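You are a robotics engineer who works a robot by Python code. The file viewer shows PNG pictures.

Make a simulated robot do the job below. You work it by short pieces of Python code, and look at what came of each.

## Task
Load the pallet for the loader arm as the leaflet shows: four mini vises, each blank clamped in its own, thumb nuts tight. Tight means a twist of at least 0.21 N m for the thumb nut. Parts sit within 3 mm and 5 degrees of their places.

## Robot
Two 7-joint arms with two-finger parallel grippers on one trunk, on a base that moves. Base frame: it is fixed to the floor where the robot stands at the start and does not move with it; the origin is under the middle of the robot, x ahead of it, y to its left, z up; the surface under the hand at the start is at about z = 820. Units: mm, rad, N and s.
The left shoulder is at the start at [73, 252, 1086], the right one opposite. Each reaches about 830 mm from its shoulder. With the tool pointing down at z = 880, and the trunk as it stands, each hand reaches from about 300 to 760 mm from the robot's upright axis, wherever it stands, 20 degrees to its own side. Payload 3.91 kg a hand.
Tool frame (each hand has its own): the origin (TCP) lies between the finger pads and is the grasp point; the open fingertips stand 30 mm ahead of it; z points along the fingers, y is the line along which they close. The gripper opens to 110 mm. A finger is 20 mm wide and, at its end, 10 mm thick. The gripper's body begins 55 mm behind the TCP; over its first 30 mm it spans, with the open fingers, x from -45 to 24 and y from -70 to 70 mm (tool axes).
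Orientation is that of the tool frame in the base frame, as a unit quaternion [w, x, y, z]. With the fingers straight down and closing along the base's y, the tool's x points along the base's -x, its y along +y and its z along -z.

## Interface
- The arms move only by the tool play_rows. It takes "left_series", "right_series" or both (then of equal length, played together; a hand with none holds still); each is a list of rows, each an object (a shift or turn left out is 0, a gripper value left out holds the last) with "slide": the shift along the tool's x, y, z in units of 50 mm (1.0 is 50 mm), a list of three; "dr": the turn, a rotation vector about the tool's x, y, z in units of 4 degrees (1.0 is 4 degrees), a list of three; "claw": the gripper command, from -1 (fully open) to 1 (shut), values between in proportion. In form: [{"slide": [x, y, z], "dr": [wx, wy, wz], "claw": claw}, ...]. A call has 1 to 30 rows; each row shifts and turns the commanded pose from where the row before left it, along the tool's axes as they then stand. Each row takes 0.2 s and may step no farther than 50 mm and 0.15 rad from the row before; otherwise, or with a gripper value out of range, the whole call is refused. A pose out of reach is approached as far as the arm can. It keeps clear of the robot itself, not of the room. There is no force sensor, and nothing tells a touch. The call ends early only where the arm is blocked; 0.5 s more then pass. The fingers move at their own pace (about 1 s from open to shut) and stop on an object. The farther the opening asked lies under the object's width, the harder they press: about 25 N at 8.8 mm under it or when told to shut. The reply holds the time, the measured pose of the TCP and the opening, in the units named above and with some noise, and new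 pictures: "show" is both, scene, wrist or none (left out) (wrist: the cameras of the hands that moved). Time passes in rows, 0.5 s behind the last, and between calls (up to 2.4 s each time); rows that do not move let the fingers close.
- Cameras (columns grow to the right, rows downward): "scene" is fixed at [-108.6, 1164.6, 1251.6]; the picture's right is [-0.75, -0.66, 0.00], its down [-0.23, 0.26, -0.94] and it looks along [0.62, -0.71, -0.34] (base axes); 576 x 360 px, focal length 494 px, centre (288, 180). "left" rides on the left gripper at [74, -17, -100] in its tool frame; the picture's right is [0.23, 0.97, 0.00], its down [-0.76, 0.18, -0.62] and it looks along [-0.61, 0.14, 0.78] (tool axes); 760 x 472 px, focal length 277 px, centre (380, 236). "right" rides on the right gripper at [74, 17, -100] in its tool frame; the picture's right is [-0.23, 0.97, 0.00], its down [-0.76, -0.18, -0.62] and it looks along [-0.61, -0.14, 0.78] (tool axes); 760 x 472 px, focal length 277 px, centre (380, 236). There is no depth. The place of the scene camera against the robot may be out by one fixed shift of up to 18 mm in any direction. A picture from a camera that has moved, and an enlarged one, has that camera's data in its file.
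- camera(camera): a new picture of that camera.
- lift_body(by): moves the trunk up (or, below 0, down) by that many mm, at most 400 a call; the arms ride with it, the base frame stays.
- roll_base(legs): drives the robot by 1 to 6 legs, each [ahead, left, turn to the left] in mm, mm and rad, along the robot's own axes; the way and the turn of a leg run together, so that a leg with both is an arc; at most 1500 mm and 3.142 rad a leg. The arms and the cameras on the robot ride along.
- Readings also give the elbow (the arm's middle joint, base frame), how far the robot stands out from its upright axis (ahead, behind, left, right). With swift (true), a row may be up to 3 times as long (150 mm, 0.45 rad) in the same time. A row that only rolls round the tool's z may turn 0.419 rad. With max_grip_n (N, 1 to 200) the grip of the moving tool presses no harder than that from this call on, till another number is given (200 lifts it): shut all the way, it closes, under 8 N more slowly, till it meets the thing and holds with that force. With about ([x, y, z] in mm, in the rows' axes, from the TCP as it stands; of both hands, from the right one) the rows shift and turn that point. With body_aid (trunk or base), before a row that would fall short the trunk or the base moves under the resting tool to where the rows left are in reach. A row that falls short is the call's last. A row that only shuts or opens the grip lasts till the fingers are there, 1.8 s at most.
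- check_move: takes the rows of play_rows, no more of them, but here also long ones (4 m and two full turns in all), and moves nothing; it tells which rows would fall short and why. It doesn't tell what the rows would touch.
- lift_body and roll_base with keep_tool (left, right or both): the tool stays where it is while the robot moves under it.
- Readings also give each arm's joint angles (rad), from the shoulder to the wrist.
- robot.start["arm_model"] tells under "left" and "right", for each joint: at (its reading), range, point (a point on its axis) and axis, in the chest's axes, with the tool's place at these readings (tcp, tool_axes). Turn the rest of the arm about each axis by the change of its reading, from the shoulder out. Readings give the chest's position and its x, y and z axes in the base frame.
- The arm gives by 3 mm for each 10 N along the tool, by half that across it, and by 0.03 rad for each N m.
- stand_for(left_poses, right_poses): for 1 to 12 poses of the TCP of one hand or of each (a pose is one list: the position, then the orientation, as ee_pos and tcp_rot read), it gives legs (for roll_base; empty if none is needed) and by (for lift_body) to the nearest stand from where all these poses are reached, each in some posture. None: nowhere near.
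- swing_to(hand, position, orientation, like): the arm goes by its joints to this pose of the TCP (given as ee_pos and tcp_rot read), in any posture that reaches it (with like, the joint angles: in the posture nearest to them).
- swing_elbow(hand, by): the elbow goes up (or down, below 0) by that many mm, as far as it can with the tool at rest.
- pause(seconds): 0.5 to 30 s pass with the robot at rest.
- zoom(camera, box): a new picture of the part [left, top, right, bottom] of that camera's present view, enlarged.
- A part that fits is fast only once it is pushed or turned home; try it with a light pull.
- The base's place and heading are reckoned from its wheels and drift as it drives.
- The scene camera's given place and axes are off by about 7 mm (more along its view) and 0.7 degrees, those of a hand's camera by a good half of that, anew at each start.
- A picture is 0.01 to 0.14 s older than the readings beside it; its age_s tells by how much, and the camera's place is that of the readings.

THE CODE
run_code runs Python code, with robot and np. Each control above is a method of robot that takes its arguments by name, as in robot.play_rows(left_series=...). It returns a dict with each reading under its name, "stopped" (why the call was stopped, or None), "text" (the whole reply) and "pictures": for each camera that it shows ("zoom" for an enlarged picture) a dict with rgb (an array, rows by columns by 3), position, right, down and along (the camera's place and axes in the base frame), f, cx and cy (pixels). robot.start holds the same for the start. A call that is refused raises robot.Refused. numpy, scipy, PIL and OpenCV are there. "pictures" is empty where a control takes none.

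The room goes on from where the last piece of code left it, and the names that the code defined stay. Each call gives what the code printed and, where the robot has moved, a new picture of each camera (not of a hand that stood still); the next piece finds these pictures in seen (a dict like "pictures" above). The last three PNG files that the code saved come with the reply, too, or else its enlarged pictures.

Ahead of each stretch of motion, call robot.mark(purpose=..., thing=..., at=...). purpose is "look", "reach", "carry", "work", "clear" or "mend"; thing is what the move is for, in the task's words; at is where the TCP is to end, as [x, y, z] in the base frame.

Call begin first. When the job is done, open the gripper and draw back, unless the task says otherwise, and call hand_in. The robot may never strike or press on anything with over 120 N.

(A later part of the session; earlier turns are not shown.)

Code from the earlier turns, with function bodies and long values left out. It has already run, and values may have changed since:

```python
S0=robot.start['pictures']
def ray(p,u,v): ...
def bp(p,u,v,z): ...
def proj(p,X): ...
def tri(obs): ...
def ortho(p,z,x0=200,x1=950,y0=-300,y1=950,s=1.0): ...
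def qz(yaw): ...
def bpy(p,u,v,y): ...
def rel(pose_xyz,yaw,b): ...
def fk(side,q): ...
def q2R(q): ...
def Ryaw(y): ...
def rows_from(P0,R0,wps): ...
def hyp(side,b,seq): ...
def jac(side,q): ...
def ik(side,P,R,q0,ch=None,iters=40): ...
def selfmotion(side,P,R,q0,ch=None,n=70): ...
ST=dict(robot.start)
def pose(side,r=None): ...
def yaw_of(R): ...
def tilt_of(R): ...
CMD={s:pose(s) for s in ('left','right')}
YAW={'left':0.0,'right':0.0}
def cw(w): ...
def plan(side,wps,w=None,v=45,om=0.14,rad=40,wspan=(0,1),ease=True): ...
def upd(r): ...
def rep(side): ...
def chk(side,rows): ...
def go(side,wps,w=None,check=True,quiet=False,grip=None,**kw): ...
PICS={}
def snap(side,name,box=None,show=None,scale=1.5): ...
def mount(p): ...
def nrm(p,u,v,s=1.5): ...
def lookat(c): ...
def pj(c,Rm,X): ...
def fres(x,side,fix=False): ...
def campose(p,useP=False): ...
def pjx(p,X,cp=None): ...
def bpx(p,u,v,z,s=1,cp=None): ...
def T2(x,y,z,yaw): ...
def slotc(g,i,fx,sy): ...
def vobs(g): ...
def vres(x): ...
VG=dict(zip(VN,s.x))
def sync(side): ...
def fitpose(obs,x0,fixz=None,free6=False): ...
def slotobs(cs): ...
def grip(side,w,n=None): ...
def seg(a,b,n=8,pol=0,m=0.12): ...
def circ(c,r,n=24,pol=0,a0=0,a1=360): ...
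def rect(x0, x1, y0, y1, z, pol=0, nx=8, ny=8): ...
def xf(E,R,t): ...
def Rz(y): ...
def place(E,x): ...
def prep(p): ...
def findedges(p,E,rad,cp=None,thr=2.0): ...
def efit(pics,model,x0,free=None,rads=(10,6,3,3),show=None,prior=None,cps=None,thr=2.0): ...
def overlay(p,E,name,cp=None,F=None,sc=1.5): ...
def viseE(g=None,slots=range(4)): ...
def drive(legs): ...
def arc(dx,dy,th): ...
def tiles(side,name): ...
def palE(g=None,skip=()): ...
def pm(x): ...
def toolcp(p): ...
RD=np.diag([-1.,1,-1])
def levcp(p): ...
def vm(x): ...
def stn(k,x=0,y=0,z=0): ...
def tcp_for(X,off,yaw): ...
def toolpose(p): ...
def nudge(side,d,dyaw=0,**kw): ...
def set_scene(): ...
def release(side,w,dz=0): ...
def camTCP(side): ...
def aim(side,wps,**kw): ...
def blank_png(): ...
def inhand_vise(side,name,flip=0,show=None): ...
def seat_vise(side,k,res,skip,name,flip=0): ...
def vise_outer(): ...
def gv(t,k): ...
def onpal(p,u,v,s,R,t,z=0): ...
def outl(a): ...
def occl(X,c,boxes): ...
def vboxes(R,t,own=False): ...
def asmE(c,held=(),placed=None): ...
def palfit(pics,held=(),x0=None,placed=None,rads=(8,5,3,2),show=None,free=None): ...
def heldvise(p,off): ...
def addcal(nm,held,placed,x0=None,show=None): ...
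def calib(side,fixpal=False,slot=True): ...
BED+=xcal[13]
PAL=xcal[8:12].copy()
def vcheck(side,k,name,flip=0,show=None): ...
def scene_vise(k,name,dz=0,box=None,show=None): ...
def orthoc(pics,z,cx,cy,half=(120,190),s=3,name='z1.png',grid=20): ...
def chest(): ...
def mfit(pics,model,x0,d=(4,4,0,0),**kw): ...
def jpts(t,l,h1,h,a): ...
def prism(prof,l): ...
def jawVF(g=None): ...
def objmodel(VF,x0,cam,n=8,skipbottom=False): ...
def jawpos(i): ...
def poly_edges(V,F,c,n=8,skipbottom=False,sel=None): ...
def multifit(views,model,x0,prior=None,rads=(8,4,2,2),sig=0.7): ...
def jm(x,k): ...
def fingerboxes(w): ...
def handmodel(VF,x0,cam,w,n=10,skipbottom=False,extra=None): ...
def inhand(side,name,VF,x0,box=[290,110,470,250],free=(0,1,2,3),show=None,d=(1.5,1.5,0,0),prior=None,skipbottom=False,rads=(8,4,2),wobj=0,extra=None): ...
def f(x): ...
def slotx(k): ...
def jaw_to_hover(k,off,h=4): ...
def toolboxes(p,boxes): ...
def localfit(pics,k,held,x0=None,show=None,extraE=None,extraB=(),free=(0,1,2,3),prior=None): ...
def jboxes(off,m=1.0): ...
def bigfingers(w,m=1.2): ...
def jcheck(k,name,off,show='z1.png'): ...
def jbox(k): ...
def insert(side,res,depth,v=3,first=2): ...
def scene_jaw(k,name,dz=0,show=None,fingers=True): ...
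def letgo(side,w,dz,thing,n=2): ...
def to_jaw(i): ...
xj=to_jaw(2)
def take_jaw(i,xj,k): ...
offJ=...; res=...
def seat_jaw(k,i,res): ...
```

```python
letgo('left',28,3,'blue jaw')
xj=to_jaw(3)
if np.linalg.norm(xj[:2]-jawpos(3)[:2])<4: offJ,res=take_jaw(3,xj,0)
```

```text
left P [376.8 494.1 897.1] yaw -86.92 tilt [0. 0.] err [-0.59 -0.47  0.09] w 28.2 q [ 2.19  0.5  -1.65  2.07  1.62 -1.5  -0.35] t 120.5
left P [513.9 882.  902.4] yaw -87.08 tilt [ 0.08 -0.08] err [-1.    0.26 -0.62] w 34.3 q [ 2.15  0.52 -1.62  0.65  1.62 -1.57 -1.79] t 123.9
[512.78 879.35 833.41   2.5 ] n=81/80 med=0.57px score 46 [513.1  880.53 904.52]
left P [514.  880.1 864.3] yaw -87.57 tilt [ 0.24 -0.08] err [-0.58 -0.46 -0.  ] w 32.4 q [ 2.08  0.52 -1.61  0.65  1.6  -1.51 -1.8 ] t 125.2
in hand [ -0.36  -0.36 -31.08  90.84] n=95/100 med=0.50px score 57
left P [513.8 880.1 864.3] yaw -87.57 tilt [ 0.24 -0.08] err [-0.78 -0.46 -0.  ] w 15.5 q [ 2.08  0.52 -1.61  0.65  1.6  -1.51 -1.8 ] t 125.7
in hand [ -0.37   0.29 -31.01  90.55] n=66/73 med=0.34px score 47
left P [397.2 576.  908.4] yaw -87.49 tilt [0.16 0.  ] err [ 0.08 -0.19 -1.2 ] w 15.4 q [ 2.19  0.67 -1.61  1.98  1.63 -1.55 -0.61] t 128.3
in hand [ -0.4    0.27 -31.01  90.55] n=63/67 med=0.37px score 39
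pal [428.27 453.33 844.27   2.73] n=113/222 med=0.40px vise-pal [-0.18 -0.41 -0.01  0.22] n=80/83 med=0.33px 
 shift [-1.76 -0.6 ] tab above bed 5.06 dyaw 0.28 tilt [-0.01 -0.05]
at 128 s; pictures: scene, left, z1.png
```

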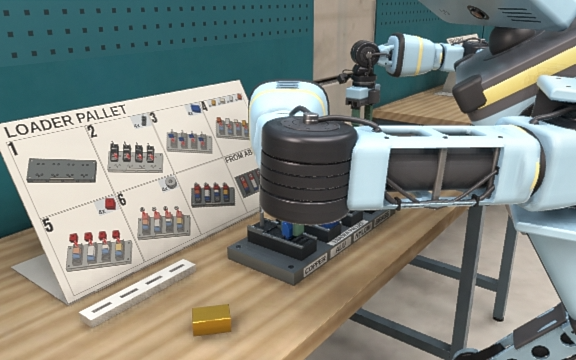

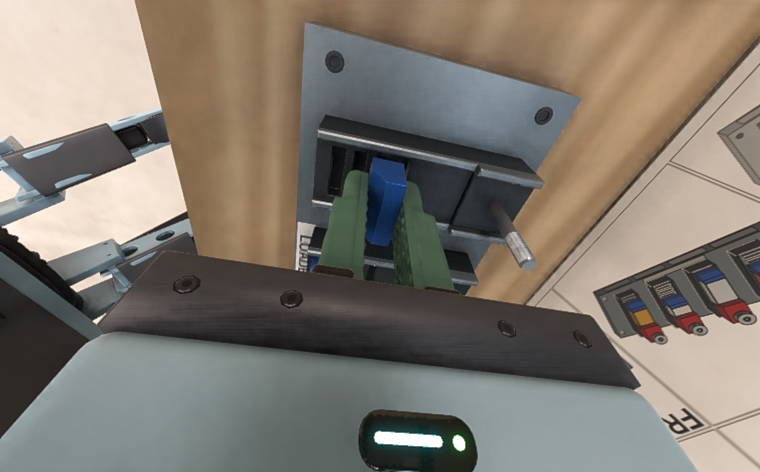

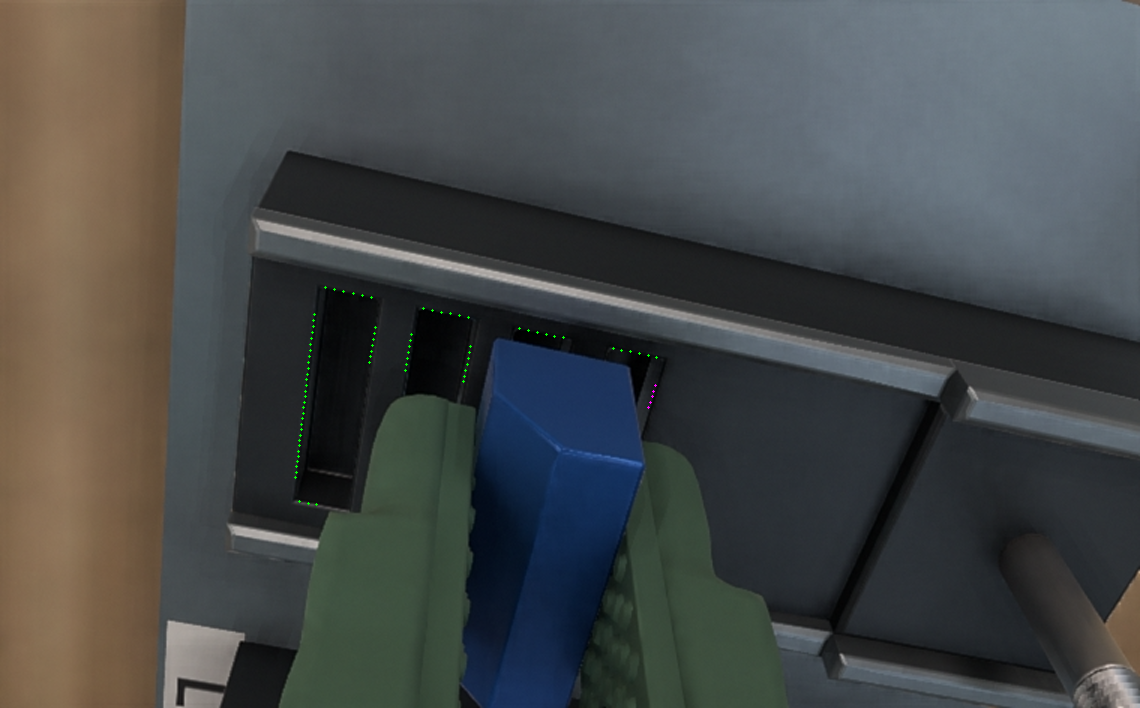

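```python
r=seat_jaw(0,3,res)
def boxVF(l,w,h): return prism([(l/2,0),(-l/2,0),(-l/2,h),(l/2,h)],w)
def boxfit(views,x0,dims,rads=(14,8,4,2,2),show=None):
    SELb=[poly_edges(*boxVF(*dims),Rz(x0[3]).T@(campose(p)[0]-np.array(x0[:3])),sel=True) for p in views]
    def m(x,k):
        V=np.array(boxVF(*x[4:7])[0]);return place(np.vstack([seg(V[a],V[b],10) for a,b in SELb[k]]),x[:4])
    x,sh,cps=multifit(views,m,np.r_[x0,dims],rads=rads);print(x,sh.ravel())
    if show is not None: overlay(views[show],m(x,show),'z3.png',cps[show])
    return x
p=PICS['D1'];print([bpx(p,*uv,842,1.5) for uv in [(748,434),(927,308),(977,417),(805,522)]])
snap('scene','brs',[180,295,244,345])
xbr=boxfit([PICS['D1'],PICS['J1a'] if False else PICS['L1_10'],PICS['brs'],PICS['PD1f']],[365.5,794,819.5,52],[53,35,23],show=0)
```

```text
left P [394.6 575.5 905.8] yaw -86.92 tilt [-0.08 -0.08] err [-0.76 -0.09 -0.94] w 15.4 q [ 2.19  0.67 -1.61  1.99  1.63 -1.55 -0.6 ] t 129.1
pal [428.3  453.47 843.71   2.82] n=111/216 med=0.38px vise-pal [ 0.58 -0.73 -0.93  0.26] n=72/73 med=0.13px 
 shift [ 1.19 -0.29] tab above bed 2.71 dyaw -0.14 tilt [-0.02  0.05]
left P [396.7 575.2 898.2] yaw -87.08 tilt [-0.08 -0.08] err [0.15 0.1  3.67] w 15.4 q [ 2.17  0.67 -1.62  1.99  1.61 -1.54 -0.6 ] t 130.8
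pal [427.89 452.77 843.54   2.83] n=97/207 med=0.35px vise-pal [ 0.73 -0.31 -0.02  0.15] n=51/52 med=0.10px 
 shift [0.05 0.14] tab above bed -6.26 dyaw -0.24 tilt [ 0.09 -0.06]
scene jaw dx,dz [-0.22  1.59] n=36/46 med=0.47px
[array([335.24, 782.97, 842.  ]), array([367.41, 824.47, 842.  ]), array([394.88, 802.38, 842.  ]), array([361.84, 761.64, 842.  ])]
[366.02 793.88 819.34  51.39  53.49  35.42  23.17] [ 0.79  1.37  0.96 -0.57 -1.26 -0.34  0.6   0.19 -0.13 -0.82 -0.3  -0.5 ]
at 131 s; pictures: scene, left, z1.png, z2.png, z3.png
```

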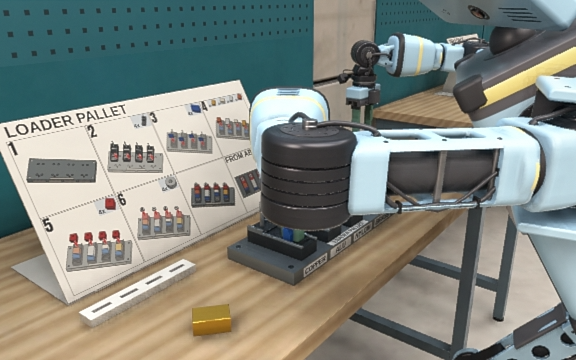

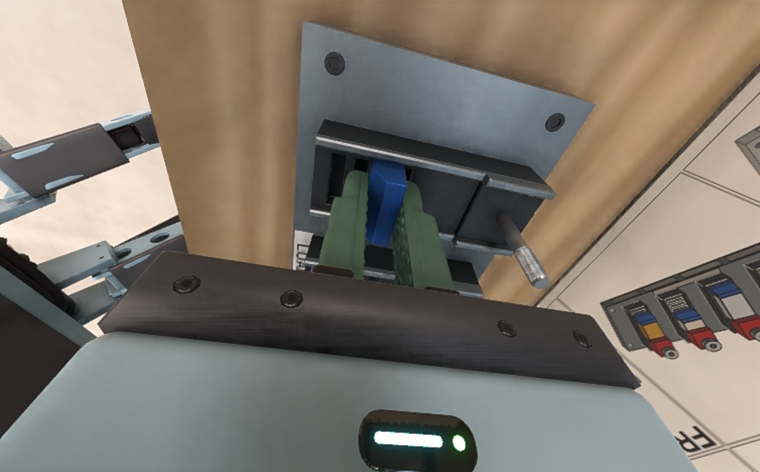

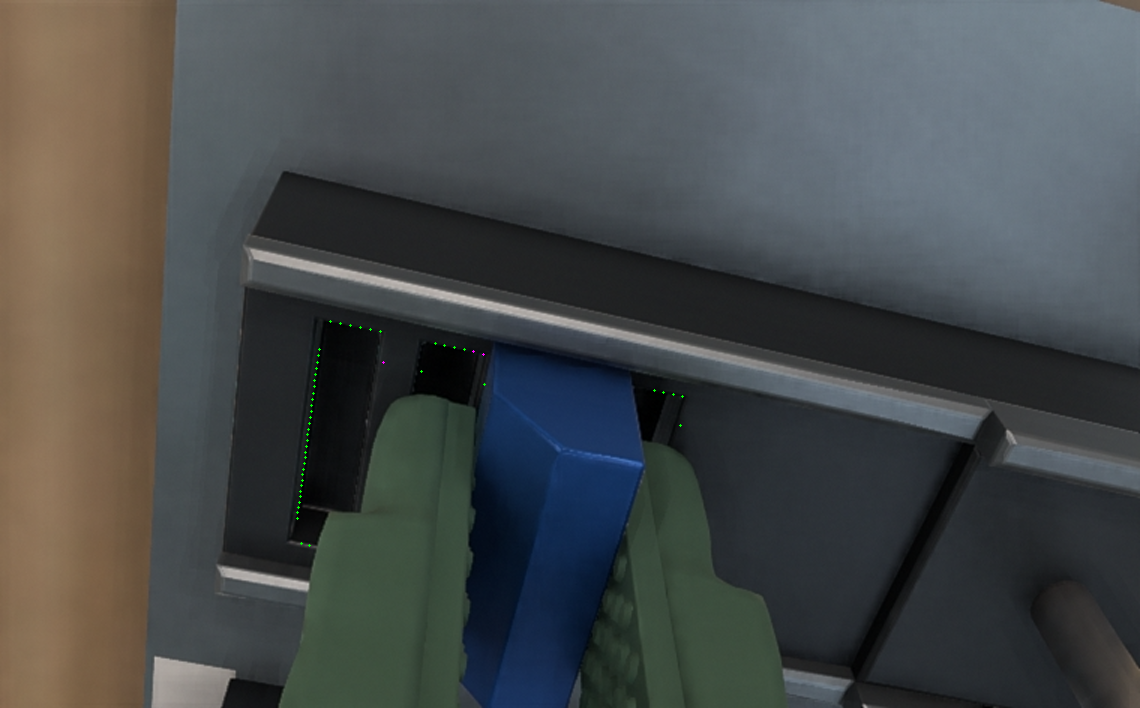

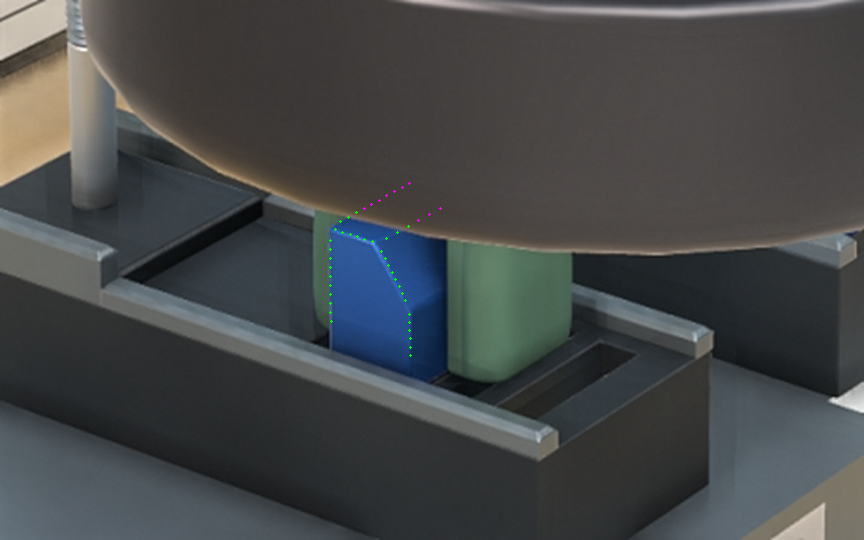

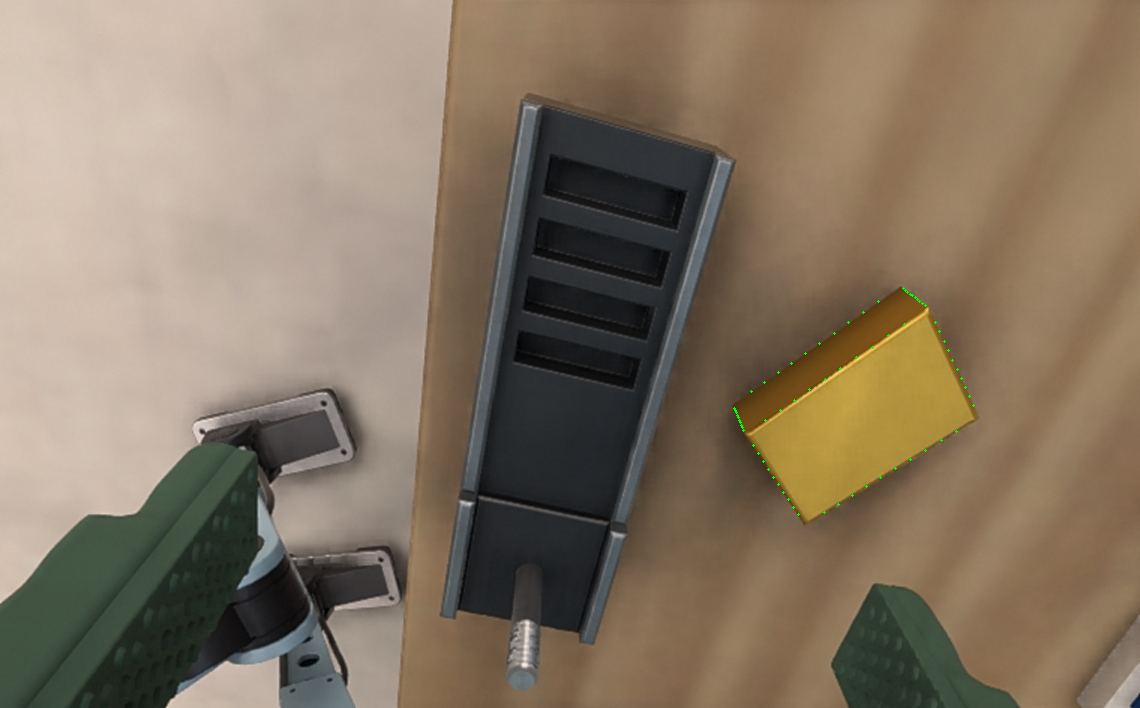

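```python
letgo('left',28,3.5,'blue jaw')
robot.mark(purpose='reach',thing='brass blank',at=[366,794,856.5])
P=camTCP('left')[0]
aim('left',[(P[0],P[1],945,YAW['left']),(380,660,945,-30),(366,790,935,45),(366,793.9,900,51.4)],w=54,wspan=(0.3,0.9),rad=[18,40,20])
BR=list(xbr[4:7])
def boxloc(side,name,dims,x0,show='z1.png',box=[280,60,500,240],ztab=819.3):
    p=snap(side,name,box);x0=np.array(x0,float)
    x,info=mfit([p],objmodel(boxVF(*dims),x0,campose(p)[0],n=12),x0,d=(3,3,0,0),free=[0,1,2,3],rads=(10,5,2),show=show,prior=lambda x:np.array([(x[2]-ztab)/0.3]));print(x,info,camTCP(side)[0]);return x
xb=boxloc('left','br1',BR,xbr[:4])
def onv(p,uv,xv,z,s=1.5): return Rz(xv[3]).T@(bpx(p,*uv,xv[2]+z,s)-xv[:3])
p=PICS['A4b'];xv,_=efit([PICS['A4']],lambda x:place(viseE(),x),[457.6,-56.4,859,-116.5],rads=(6,3))
print('step foot',onv(p,(456,541),xv,0),onv(p,(726,491),xv,0),'step top',onv(p,(457,560),xv,4.5),onv(p,(729,514),xv,4.5))
p=PICS['D2b'];xv,_=efit([PICS['D2']],lambda x:place(viseE(),x),[*(toolpose(p)[0]+[0,0,-12.1]),-89.3],rads=(10,6,3))
print('step foot',onv(p,(438,468),xv,0),onv(p,(712,513),xv,0),'step top',onv(p,(431,489),xv,4.5),onv(p,(711,533),xv,4.5),'rail foot',onv(p,(462,250),xv,0),onv(p,(790,310),xv,0))
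p=PICS['J1hz'];xv,_=localfit([p],2,toolboxes(p,jboxes([0.7,0.26,-32,90])+bigfingers(15.4)))
print('step foot',onv(p,(843,398),xv,0),onv(p,(768,590),xv,0),'step top',onv(p,(856,402),xv,4.5),onv(p,(779,598),xv,4.5),'stud foot',onv(p,(945,552),xv,4.5))
```

```text
left P [396.7 575.3 898.2] yaw -87.08 tilt [-0.08 -0.08] err [0.15 0.2  0.17] w 28.3 q [ 2.17  0.67 -1.62  1.99  1.61 -1.54 -0.6 ] t 131.5
left P [367.5 794.5 899.1] yaw 51.54 tilt [-0.05 -0.15] err [ 0.88 -0.73 -0.04] w 54.4 q [ 2.21  1.07 -1.68  1.75  1.62 -1.54  1.18] t 136.1
[366.09 795.41 819.11  51.23] n=85/84 med=0.35px score 59 [366.78 793.8  901.14]
step foot [ 24.46 -18.06   0.  ] [23.72 18.48  0.  ] step top [ 23.69 -17.49   4.5 ] [23.59 18.27  4.5 ]
step foot [ 24.46 -17.69   0.  ] [24.08 18.6   0.  ] step top [ 24.16 -18.08   4.5 ] [23.57 18.    4.5 ] rail foot [ -7.58 -19.28   0.  ] [-8.28 18.58  0.  ]
step foot [27.17 15.25  0.  ] [ 28.17 -17.     0.  ] step top [27.33 16.92  4.5 ] [ 28.5  -15.23   4.5 ] stud foot [49.1  -2.23  4.5 ]
at 136 s; pictures: scene, left, z1.png
```

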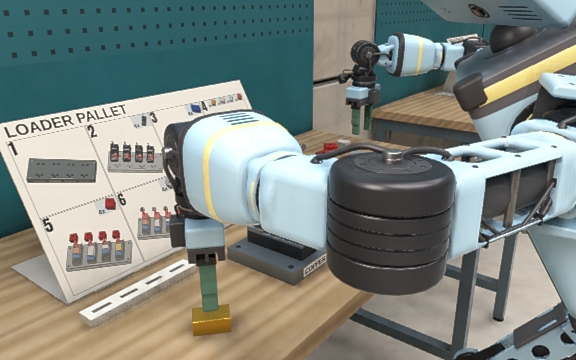

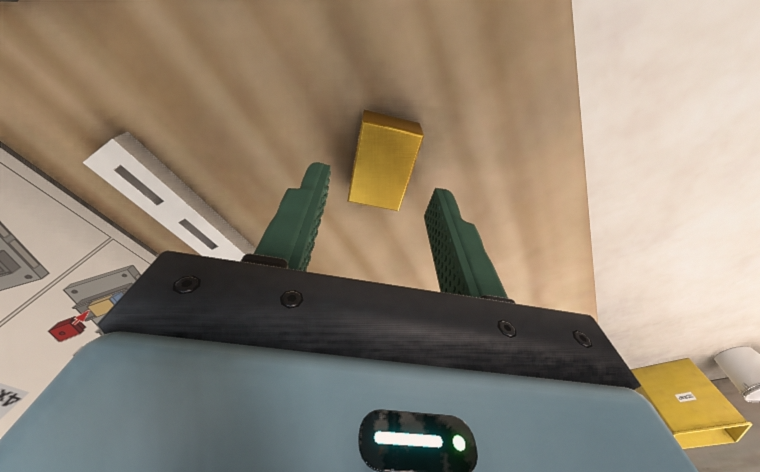

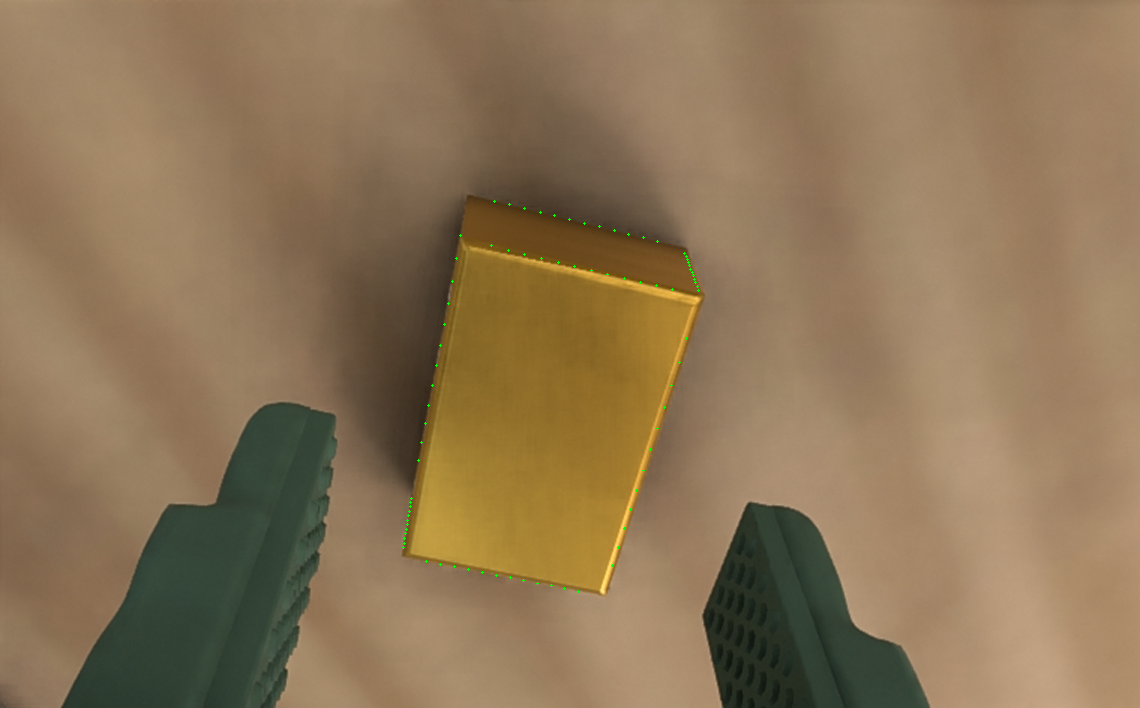

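```python
VG['xs']=43.95;XSTEP=23.8
EXTRA=[(np.eye(3),np.array([slotx(k),(1.5-k)*82,BED]),[-8.7,-18.5,-0.5],[8.7,18.5,25.5]) for k in range(4)]
def take_box(side,name,xb,dims,thing,k,via,yawp,ztab=819.3,h=13,zt=962):
    robot.mark(purpose='reach',thing=thing,at=[float(xb[0]),float(xb[1]),ztab+37])
    aim(side,[(xb[0],xb[1],ztab+37.5,xb[3])],v=15)
    x=inhand(side,name+'c',boxVF(*dims),[0,0,-37.5,0],box=[270,90,490,270],show='z1.png',d=(2,2,0,0))
    if not(abs(x[0])<3.5 and abs(x[1])<4): print('off');return None
    grip(side,0)
    x1=inhand(side,name+'d',boxVF(*dims),[x[0],0,x[2],0],box=[270,90,490,270],wobj=dims[1],show='z1.png',d=(0,0,0,0))
    off=x1.copy();off[3]=np.clip(off[3],-0.3,0.3)
    yw=yawp-off[3];T=tcp_for(stn(k,slotx(k)+7.75+dims[0]/2+3.5,0,BED+h),off[:3],yw)
    robot.mark(purpose='carry',thing=thing,at=[float(T[0]-3.5),float(T[1]),float(T[2]-h)])
    P=camTCP(side)[0];w=[(P[0],P[1],zt-15,YAW[side])]+[(a,b,zt,c) for a,b,c in via]+[(T[0],T[1],zt,yw),(T[0],T[1],T[2]+12,yw),(*T,yw)]
    if not aim(side,w,rad=[40]+[50]*len(via)+[25,1]): return None
    return off
def bcheck(side,k,name,off,dims,show='z1.png'):
    f=snap(side,name+'f')
    held=toolboxes(f,[(Rz(off[3]),np.array(off[:3]),[-dims[0]/2-1,-dims[1]/2-1,-1],[dims[0]/2+1,dims[1]/2+1,dims[2]+1])]+bigfingers(f['w']))
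    xp,info,E=palfit([f],held,show=show)
    Pt,Rt=toolpose(f);c=Rz(xp[3]).T@(Pt+Rt@RD@np.array(off[:3])-xp[:3])
    d=np.array([slotx(k)+7.75+dims[0]/2+0.2,(1.5-k)*82,BED])-c;dy=(xp[3]-yaw_of(Rt)-off[3]+90)%180-90
    dw=Rz(xp[3])@d
    print('pal',xp,info,'\n shift',dw[:2],'above bed %.2f dyaw %.2f'%(-d[2],dy),'tilt',tilt_of(Rt))
    return np.r_[dw[:2],-d[2],dy]
offb=take_box('left','br',xb,BR,'brass blank',3,[(405,640,8)],PAL[3])
if offb is not None:
    res=bcheck('left',3,'brh',offb,BR);snap('left','brhz',[260,60,520,280],'z2.png')
```

```text
left P [365.4 797.2 855.2] yaw 51.18 tilt [-0.1  -0.05] err [-0.54  0.35  0.4 ] w 54.4 q [ 2.15  1.06 -1.73  1.74  1.57 -1.44  1.17] t 137.4
in hand [ -0.64  -0.89 -38.51   0.  ] n=60/70 med=0.18px score 49
left P [366.2 796.5 854.1] yaw 51.18 tilt [-0.1  -0.05] err [ 0.26 -0.35 -0.7 ] w 35.9 q [ 2.14  1.06 -1.73  1.74  1.57 -1.44  1.17] t 138.8
in hand [ -1.38  -0.13 -34.7    0.19] n=60/70 med=0.26px score 47
left P [435.8 332.1 913.3] yaw 2.64 tilt [-0.12  0.11] err [ 0.81 -1.16 -0.61] w 35.9 q [ 2.26 -0.03 -1.65  1.66  1.71 -1.48  1.32] t 142.4
pal [428.91 453.98 843.63   2.79] n=220/268 med=0.20px 
 shift [-3.47 -0.37] above bed 13.22 dyaw -0.02 tilt [-0.13  0.1 ]
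at 142 s; pictures: scene, left, z1.png, z2.png
```

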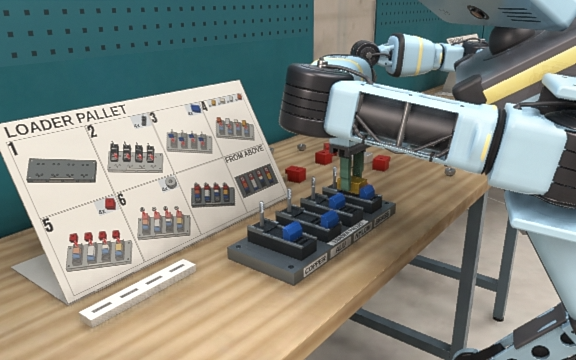

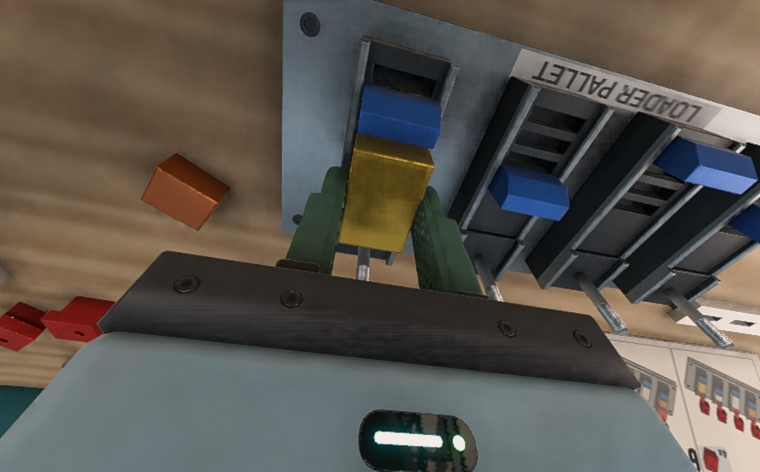

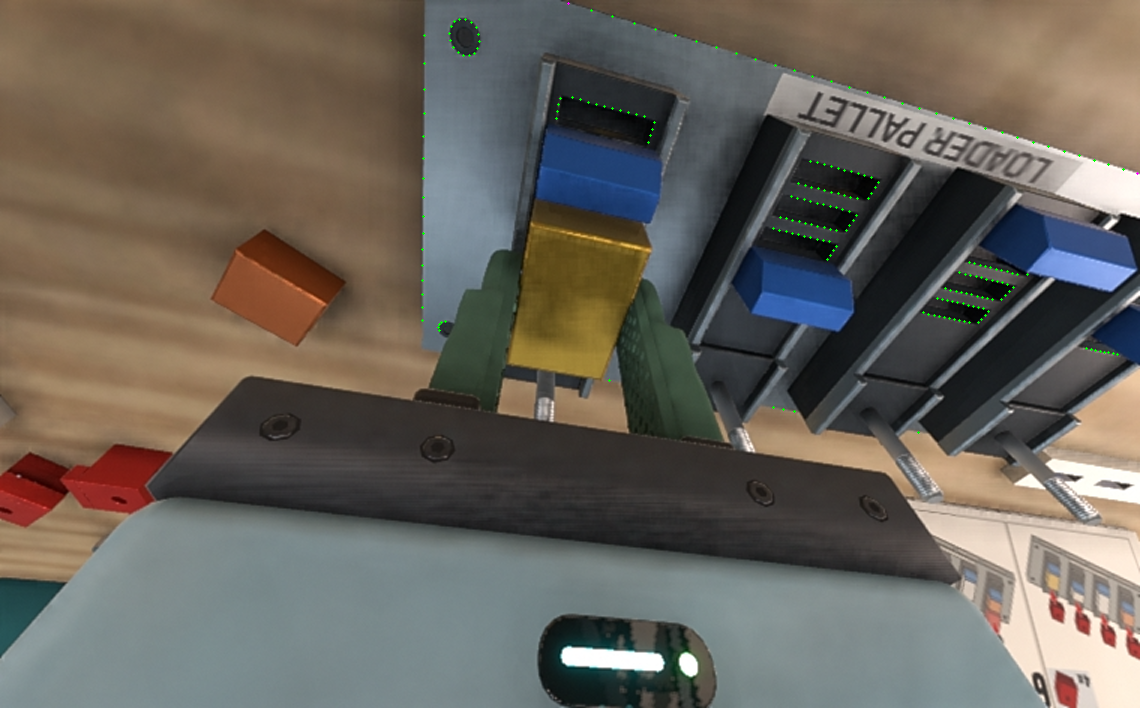

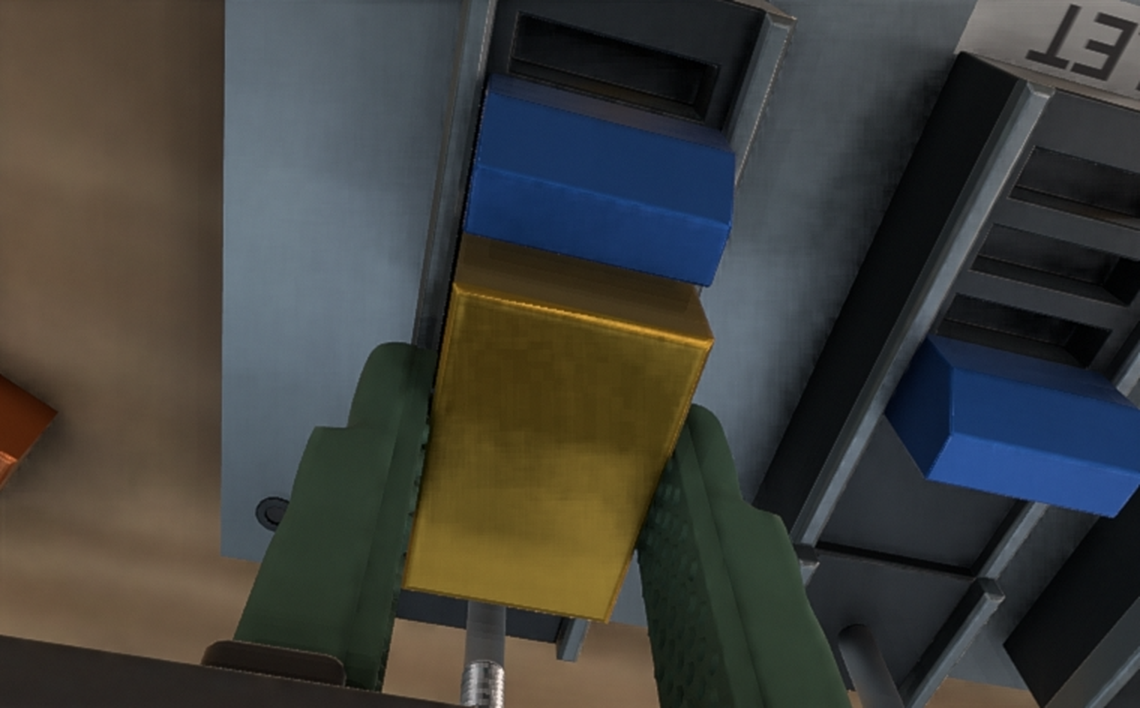

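```python
def sbox(k,x=0,z=40,hw=40):
    c=pjx(dict(S0['scene'],side='scene'),stn(k,x,0,z))[0];return [c[0]-hw,c[1]-hw*0.625,c[0]+hw,c[1]+hw*0.625]
def scene_box(k,name,dims,dx,dz,show='z2.png',y=0,zmin=5):
    p=snap('scene',name,sbox(k,-5,35+dz));l,w,h=dims;xc=slotx(k)+7.75+l/2+0.2
    zl_=max(0.5,zmin-dz)
    E=[seg([l/2,w/2,max(zl_,10.5-dz)],[l/2,w/2,h],8),seg([l/2,w/2,h],[min(12,l/2-2),w/2,h],6),seg([-l/2,w/2,h],[-min(15,l/2-2),w/2,h],4),seg([-l/2,w/2,zl_],[-l/2,w/2,h],8),seg([-l/2,w/2,h],[-l/2,-w/2,h],10)]
    if dz>6: E.append(seg([l/2,w/2,0],[min(12,l/2-2),w/2,0],6))
    E=np.vstack(E)
    x,info=mfit([p],lambda x:place(place(E,[x[0]+xc,(1.5-k)*82+y,BED+x[1],0]),PAL),[dx,dz],d=(1,1.5),rads=(6,3,2),show=show);print('scene blank dx,dz',x,info);return x
scene_box(3,'brs1',BR,3.5,12.5,y=0.2)
for n in('brc','brd'):
    p=PICS[n];print(toolpose(p)[0][2],p['P'][2]);inhand('left',n,boxVF(*BR),[-1,0,-36,0],box=None,free=(0,1,3),wobj=35.4)
```

```text
scene blank dx,dz [ 4.15 12.59] n=38/42 med=0.30px score 30
855.8323522883871 855.2
in hand [ -1.56  -0.85 -36.     0.02] n=70/70 med=0.33px score 41
856.1177939067776 854.1
in hand [ -0.93  -0.13 -36.     0.15] n=70/70 med=0.62px score 36
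at 142 s; pictures: z2.png
```

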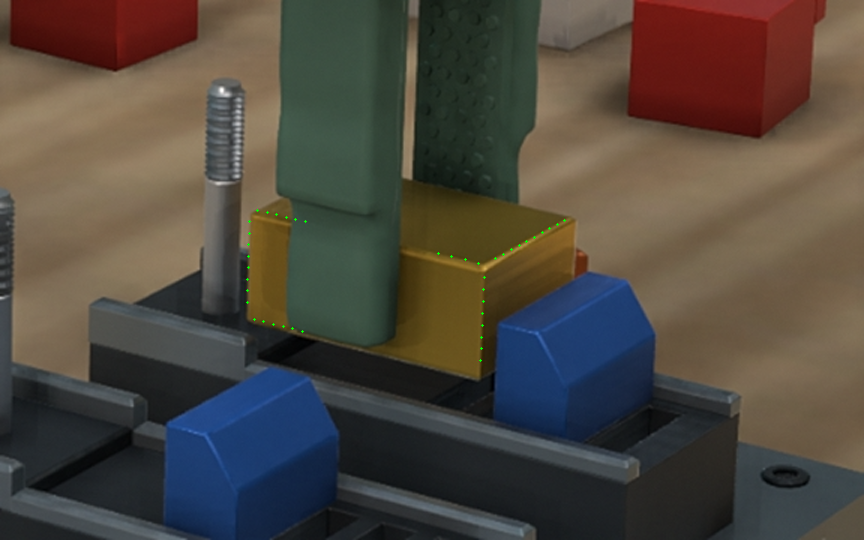

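```python
def lay(side,res,press=2,first=3.5):
    P=CMD[side][0]+[res[0],res[1],0];y=YAW[side]+res[3]
    return go(side,[(P[0],P[1],P[2]-first,y),(P[0],P[1],P[2]-res[2]-press,y)],v=3.2,rad=1)
robot.mark(purpose='carry',thing='brass blank',at=[432,332,903])
lay('left',[-3.9,-0.4,12.6,0])
offb=np.array([-1.0,-0.13,-35.6,0.15])
r=bcheck('left',3,'bri',offb,BR,show=None);scene_box(3,'brs2',BR,0,0,y=0);
```

```text
left P [433.3 331.5 902.4] yaw 2.75 tilt [ 0.   -0.11] err [ 2.21 -1.36  3.09] w 35.9 q [ 2.24 -0.02 -1.66  1.67  1.69 -1.46  1.33] t 144.0
pal [427.62 453.89 846.92   3.14] n=188/256 med=0.54px 
 shift [-0.67  1.31] above bed -3.18 dyaw 0.33 tilt [-0.05  0.05]
scene blank dx,dz [0.31 0.89] n=34/36 med=0.28px score 28
at 144 s; pictures: scene, left, z2.png
```

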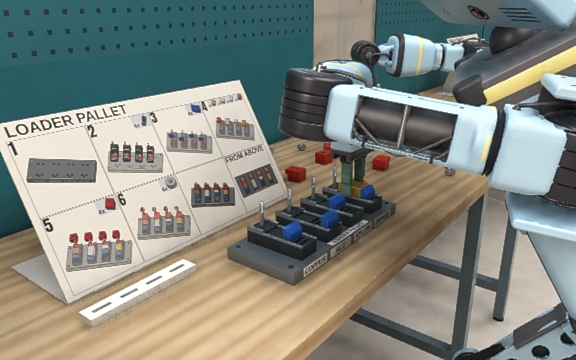

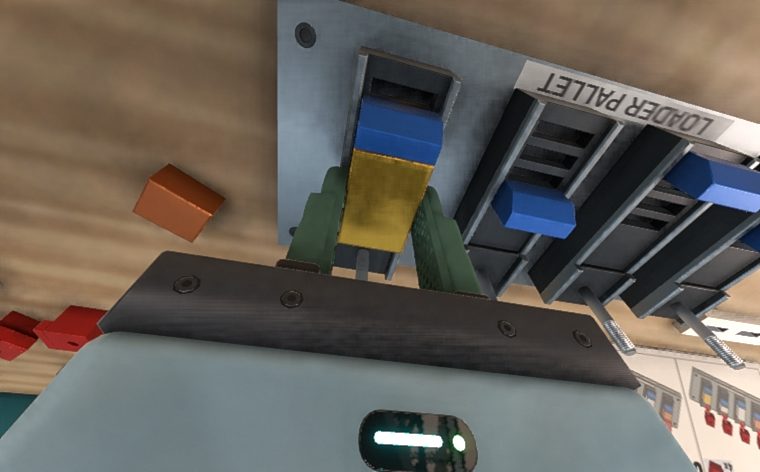

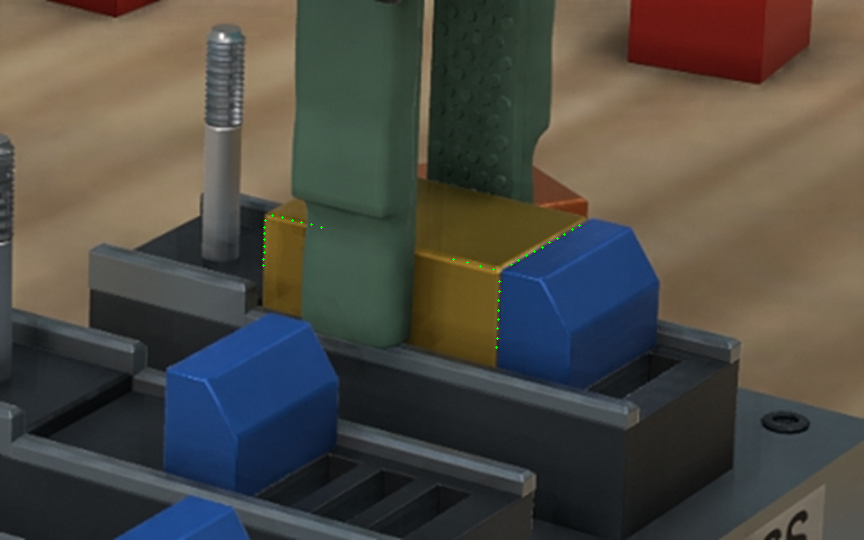

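```python
letgo('left',50,2.5,'brass blank')
robot.mark(purpose='clear',thing='brass blank',at=[310,790,1150])
P=camTCP('left')[0]
aim('left',[(P[0],P[1],965,YAW['left']),(310,790,1150,YAW['left'])],rad=[30])
print(ST['left_elbow'])
scene_box(3,'brs3',BR,0,0.5,y=0)
snap('right','al0',[290,70,470,220]);snap('scene','als',[335,138,399,178])
xal=boxfit([PICS['al0'],PICS['C1t_00'],PICS['als'],PICS['P1_01']],[631,-8,819.3,2],[65.5,35.4,23.2],show=0)
```

```text
left P [431.4 332.1 901.8] yaw 2.75 tilt [ 0.   -0.11] err [ 0.31 -0.76 -0.01] w 49.5 q [ 2.24 -0.02 -1.67  1.68  1.69 -1.46  1.33] t 144.7
left P [ 308.2  791.8 1145.7] yaw 2.64 tilt [ 0.12 -0.11] err [-0.08  1.26 -2.51] w 49.5 q [ 2.77  1.04 -1.67  1.64  1.95 -2.01  0.31] t 148.1
[37.0, 836.6, 1196.8]
scene blank dx,dz [0.23 1.1 ] n=36/36 med=0.44px score 24
[631.05  -7.79 821.26   2.02  65.67  35.57  22.38] [ 0.46  0.11  0.84 -0.04 -0.53  0.66  0.51  0.15 -0.42 -0.93  0.27 -1.08]
at 148 s; pictures: scene, left, z2.png, z3.png
```

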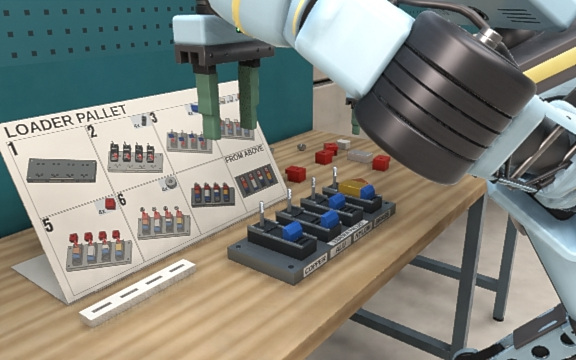

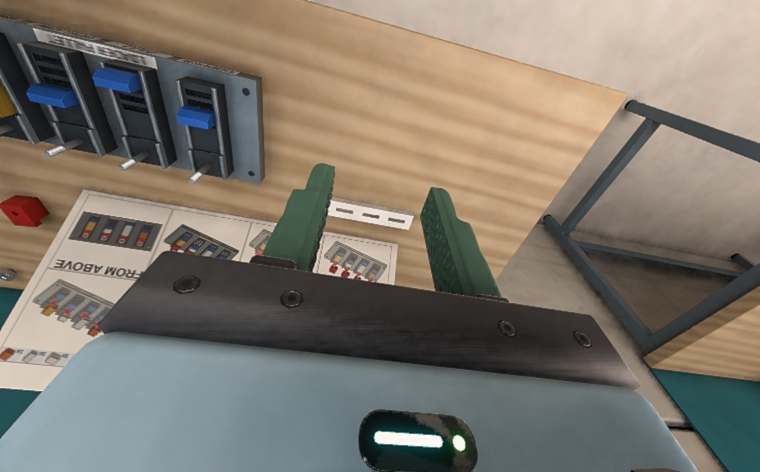

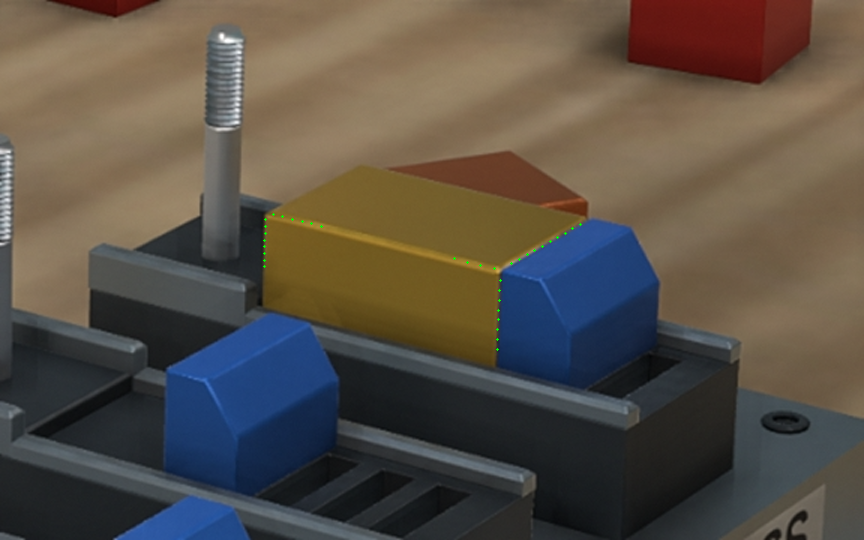

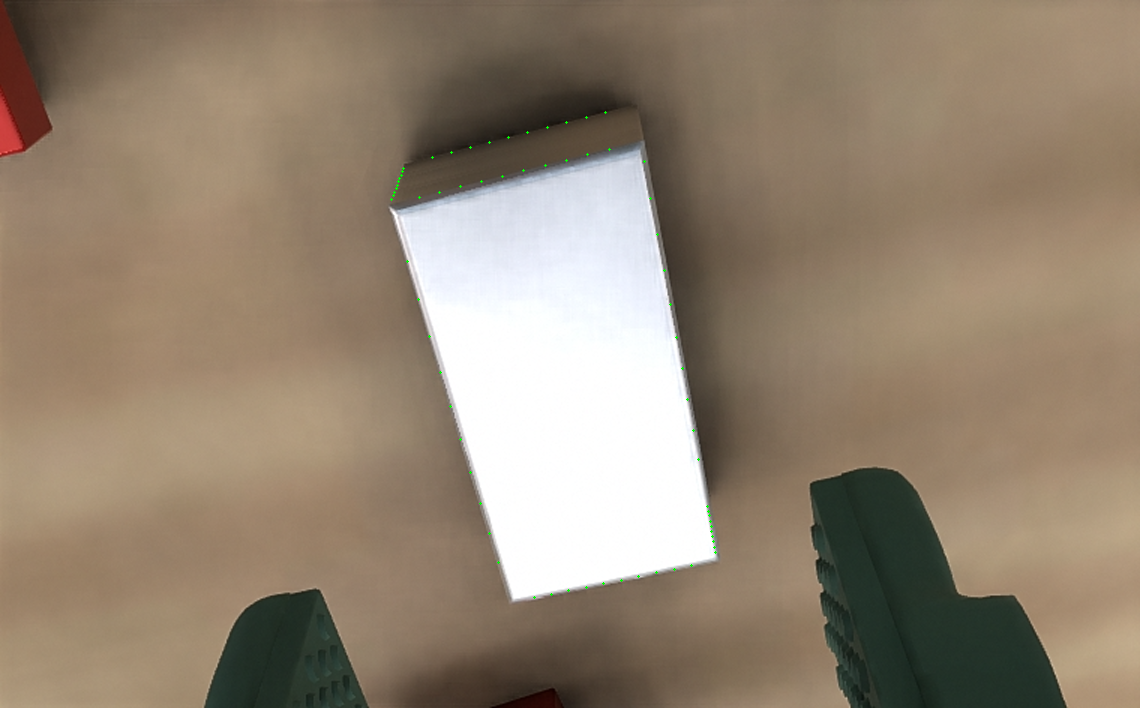

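```python
def palfit(pics,held=(),x0=None,placed=None,rads=(6,4,2),show=None,free=None):
    x0=np.array(PAL if x0 is None else x0,float);Rp=Rz(x0[3]);c=Rp.T@(campose(pics[0])[0]-x0[:3])
    hb=[(Rp.T@R,Rp.T@(t-x0[:3]),lo,hi) for R,t,lo,hi in held]
    E=asmE(c,hb,placed)
    x,info=mfit(pics,lambda x:place(E,x),x0,d=(1.5,1.5,0,0),rads=rads,show=show,free=free,prior=lambda x:np.array([(x[2]-PAL[2])/1.0,(x[3]-PAL[3])/0.15]));return x,info,E
def addblank(k,l): EXTRA.append((np.eye(3),np.array([slotx(k)+7.75+l/2+0.2,(1.5-k)*82,BED]),[-l/2-1,-18.7,-0.5],[l/2+1,18.7,25.5]))
addblank(3,53.5)
ZT=819.8
def take_box(side,name,xb,dims,thing,k,via,yawp,h=13,zt=962):
    robot.mark(purpose='reach',thing=thing,at=[float(xb[0]),float(xb[1]),ZT+37])
    aim(side,[(xb[0],xb[1],ZT+37.5,xb[3])],v=18)
    z0=ZT-(camTCP(side)[0][2]+pose(side)[0][2])/2
    x=inhand(side,name+'c',boxVF(*dims),[0,0,z0,0],box=[270,90,490,280],show='z1.png',d=(2,2,0,0),free=(0,1,3))
    if not(abs(x[0])<3.5 and abs(x[1])<4): print('off');return None
    grip(side,0)
    z0=(z0+ZT-(camTCP(side)[0][2]+pose(side)[0][2])/2)/2
    x1=inhand(side,name+'d',boxVF(*dims),[x[0],0,z0,0],box=[270,90,490,280],wobj=dims[1],show='z1.png',d=(1,0,0,0),free=(0,1,3))
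    off=x1.copy();off[3]=np.clip(off[3],-0.3,0.3)
    yw=yawp-off[3];T=tcp_for(stn(k,slotx(k)+7.75+dims[0]/2+3.5,0,BED+h),off[:3],yw)
    robot.mark(purpose='carry',thing=thing,at=[float(T[0]-3.5),float(T[1]),float(T[2]-h)])
    P=camTCP(side)[0];w=[(P[0],P[1],zt-15,YAW[side])]+[(a,b,zt,c) for a,b,c in via]+[(T[0],T[1],zt,yw),(T[0],T[1],T[2]+12,yw),(*T,yw)]
    if not aim(side,w,rad=[40]+[50]*len(via)+[25,1]): return None
    return off
AL=[65.5,35.5,23.3]
offb=take_box('right','al',[630.6,-7.9,820,-178],AL,'aluminium blank',1,[(430,300,-177)],PAL[3]-180)
if offb is not None:
    res=bcheck('right',1,'alh',offb,AL);scene_box(1,'als1',AL,-res[0],res[2]+1,y=-res[1])
```

```text
right P [631.8  -7.4 853.7] yaw -177.71 tilt [ 0.12 -0.23] err [-1.1  -0.95 -1.17] w 53.9 q [ 2.34  1.4  -1.93  1.81 -1.57  1.43  0.77] t 149.6
in hand [  0.26   0.81 -34.91  -0.12] n=65/70 med=0.78px score 36
right P [631.7  -7.5 854. ] yaw -178.17 tilt [ 0.12 -0.23] err [-1.2  -1.05 -0.87] w 35.4 q [ 2.34  1.4  -1.93  1.82 -1.57  1.43  0.78] t 150.4
in hand [ -0.07   0.1  -34.91   0.11] n=60/70 med=0.76px score 31
right P [420.6 496.4 914. ] yaw -176.79 tilt [0.11 0.  ] err [-2.39 -0.11 -0.88] w 35.4 q [ 2.36  0.04 -1.77  1.59 -1.33  1.38  1.84] t 154.2
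pal [428.17 454.66 844.48   2.94] n=92/121 med=0.13px score 81 
 shift [-4.12 -0.63] above bed 12.45 dyaw -0.31 tilt [0.19 0.05]
scene blank dx,dz [ 4.61 13.58] n=39/42 med=0.54px score 21
at 154 s; pictures: scene, right, z1.png, z2.png
```

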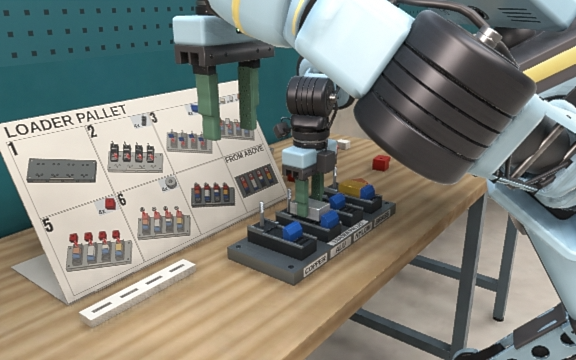

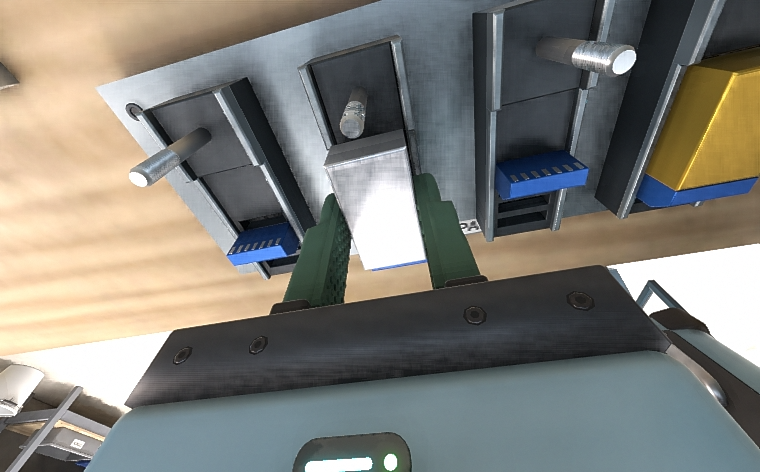

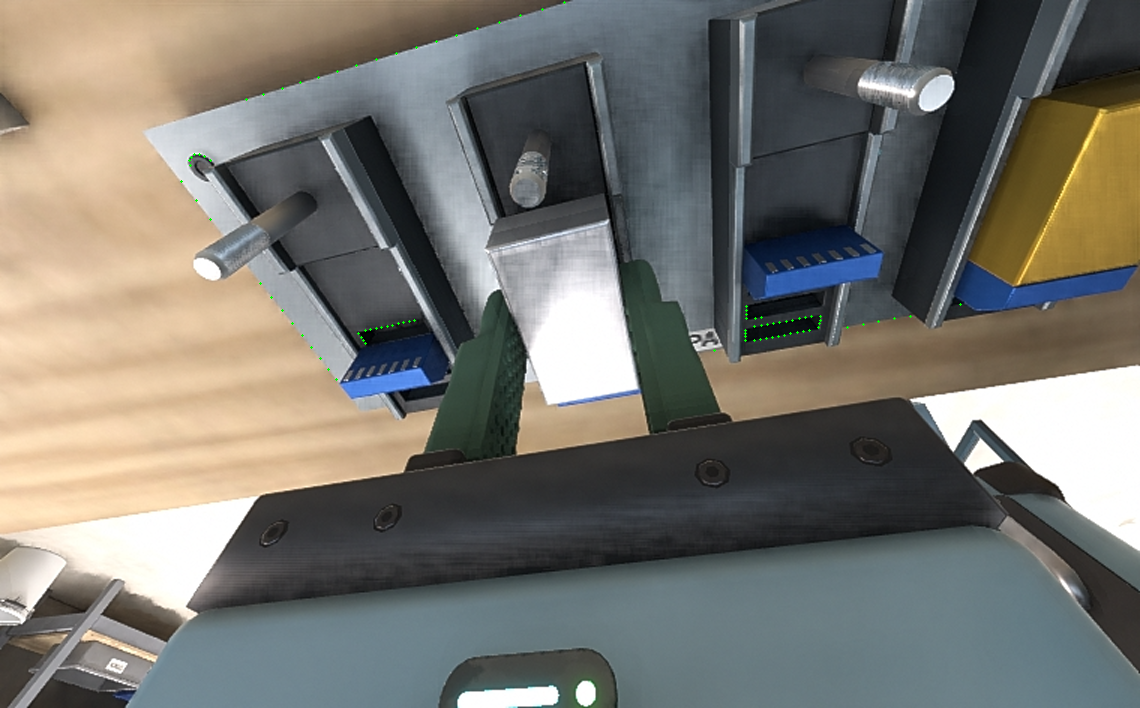

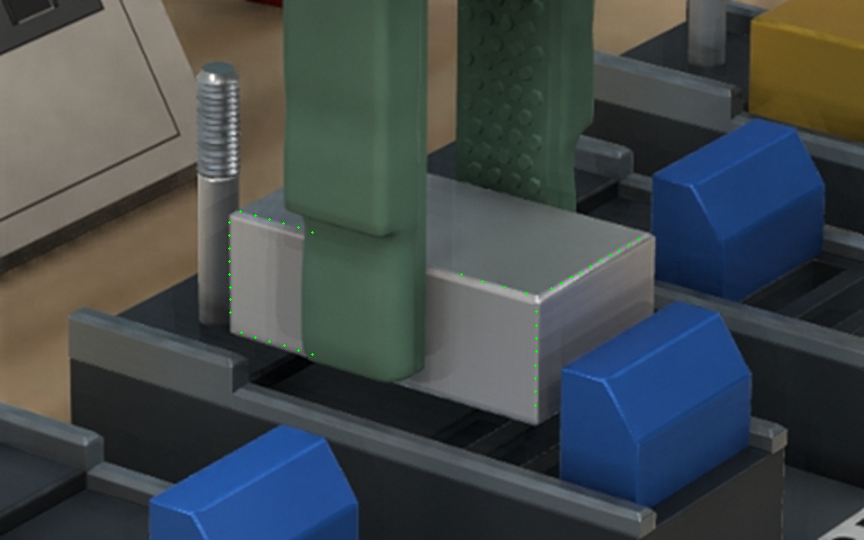

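```python
robot.mark(purpose='carry',thing='aluminium blank',at=[417,496,903])
lay('right',[-4.3,-0.65,12.5,-0.2])
r=bcheck('right',1,'ali',offb,AL,show=None);scene_box(1,'als2',AL,0,1,y=0);
```

```text
right P [418.5 493.9 902.5] yaw -177.36 tilt [0.11 0.  ] err [-0.19 -1.96  2.12] w 35.4 q [ 2.34  0.04 -1.79  1.6  -1.35  1.36  1.86] t 155.8
pal [429.11 455.46 845.25   2.92] n=88/121 med=0.10px score 78 
 shift [-0.78  0.49] above bed 0.62 dyaw 0.21 tilt [ 0.14 -0.01]
scene blank dx,dz [0.75 1.02] n=35/36 med=0.28px score 25
at 156 s; pictures: scene, right, z2.png
```

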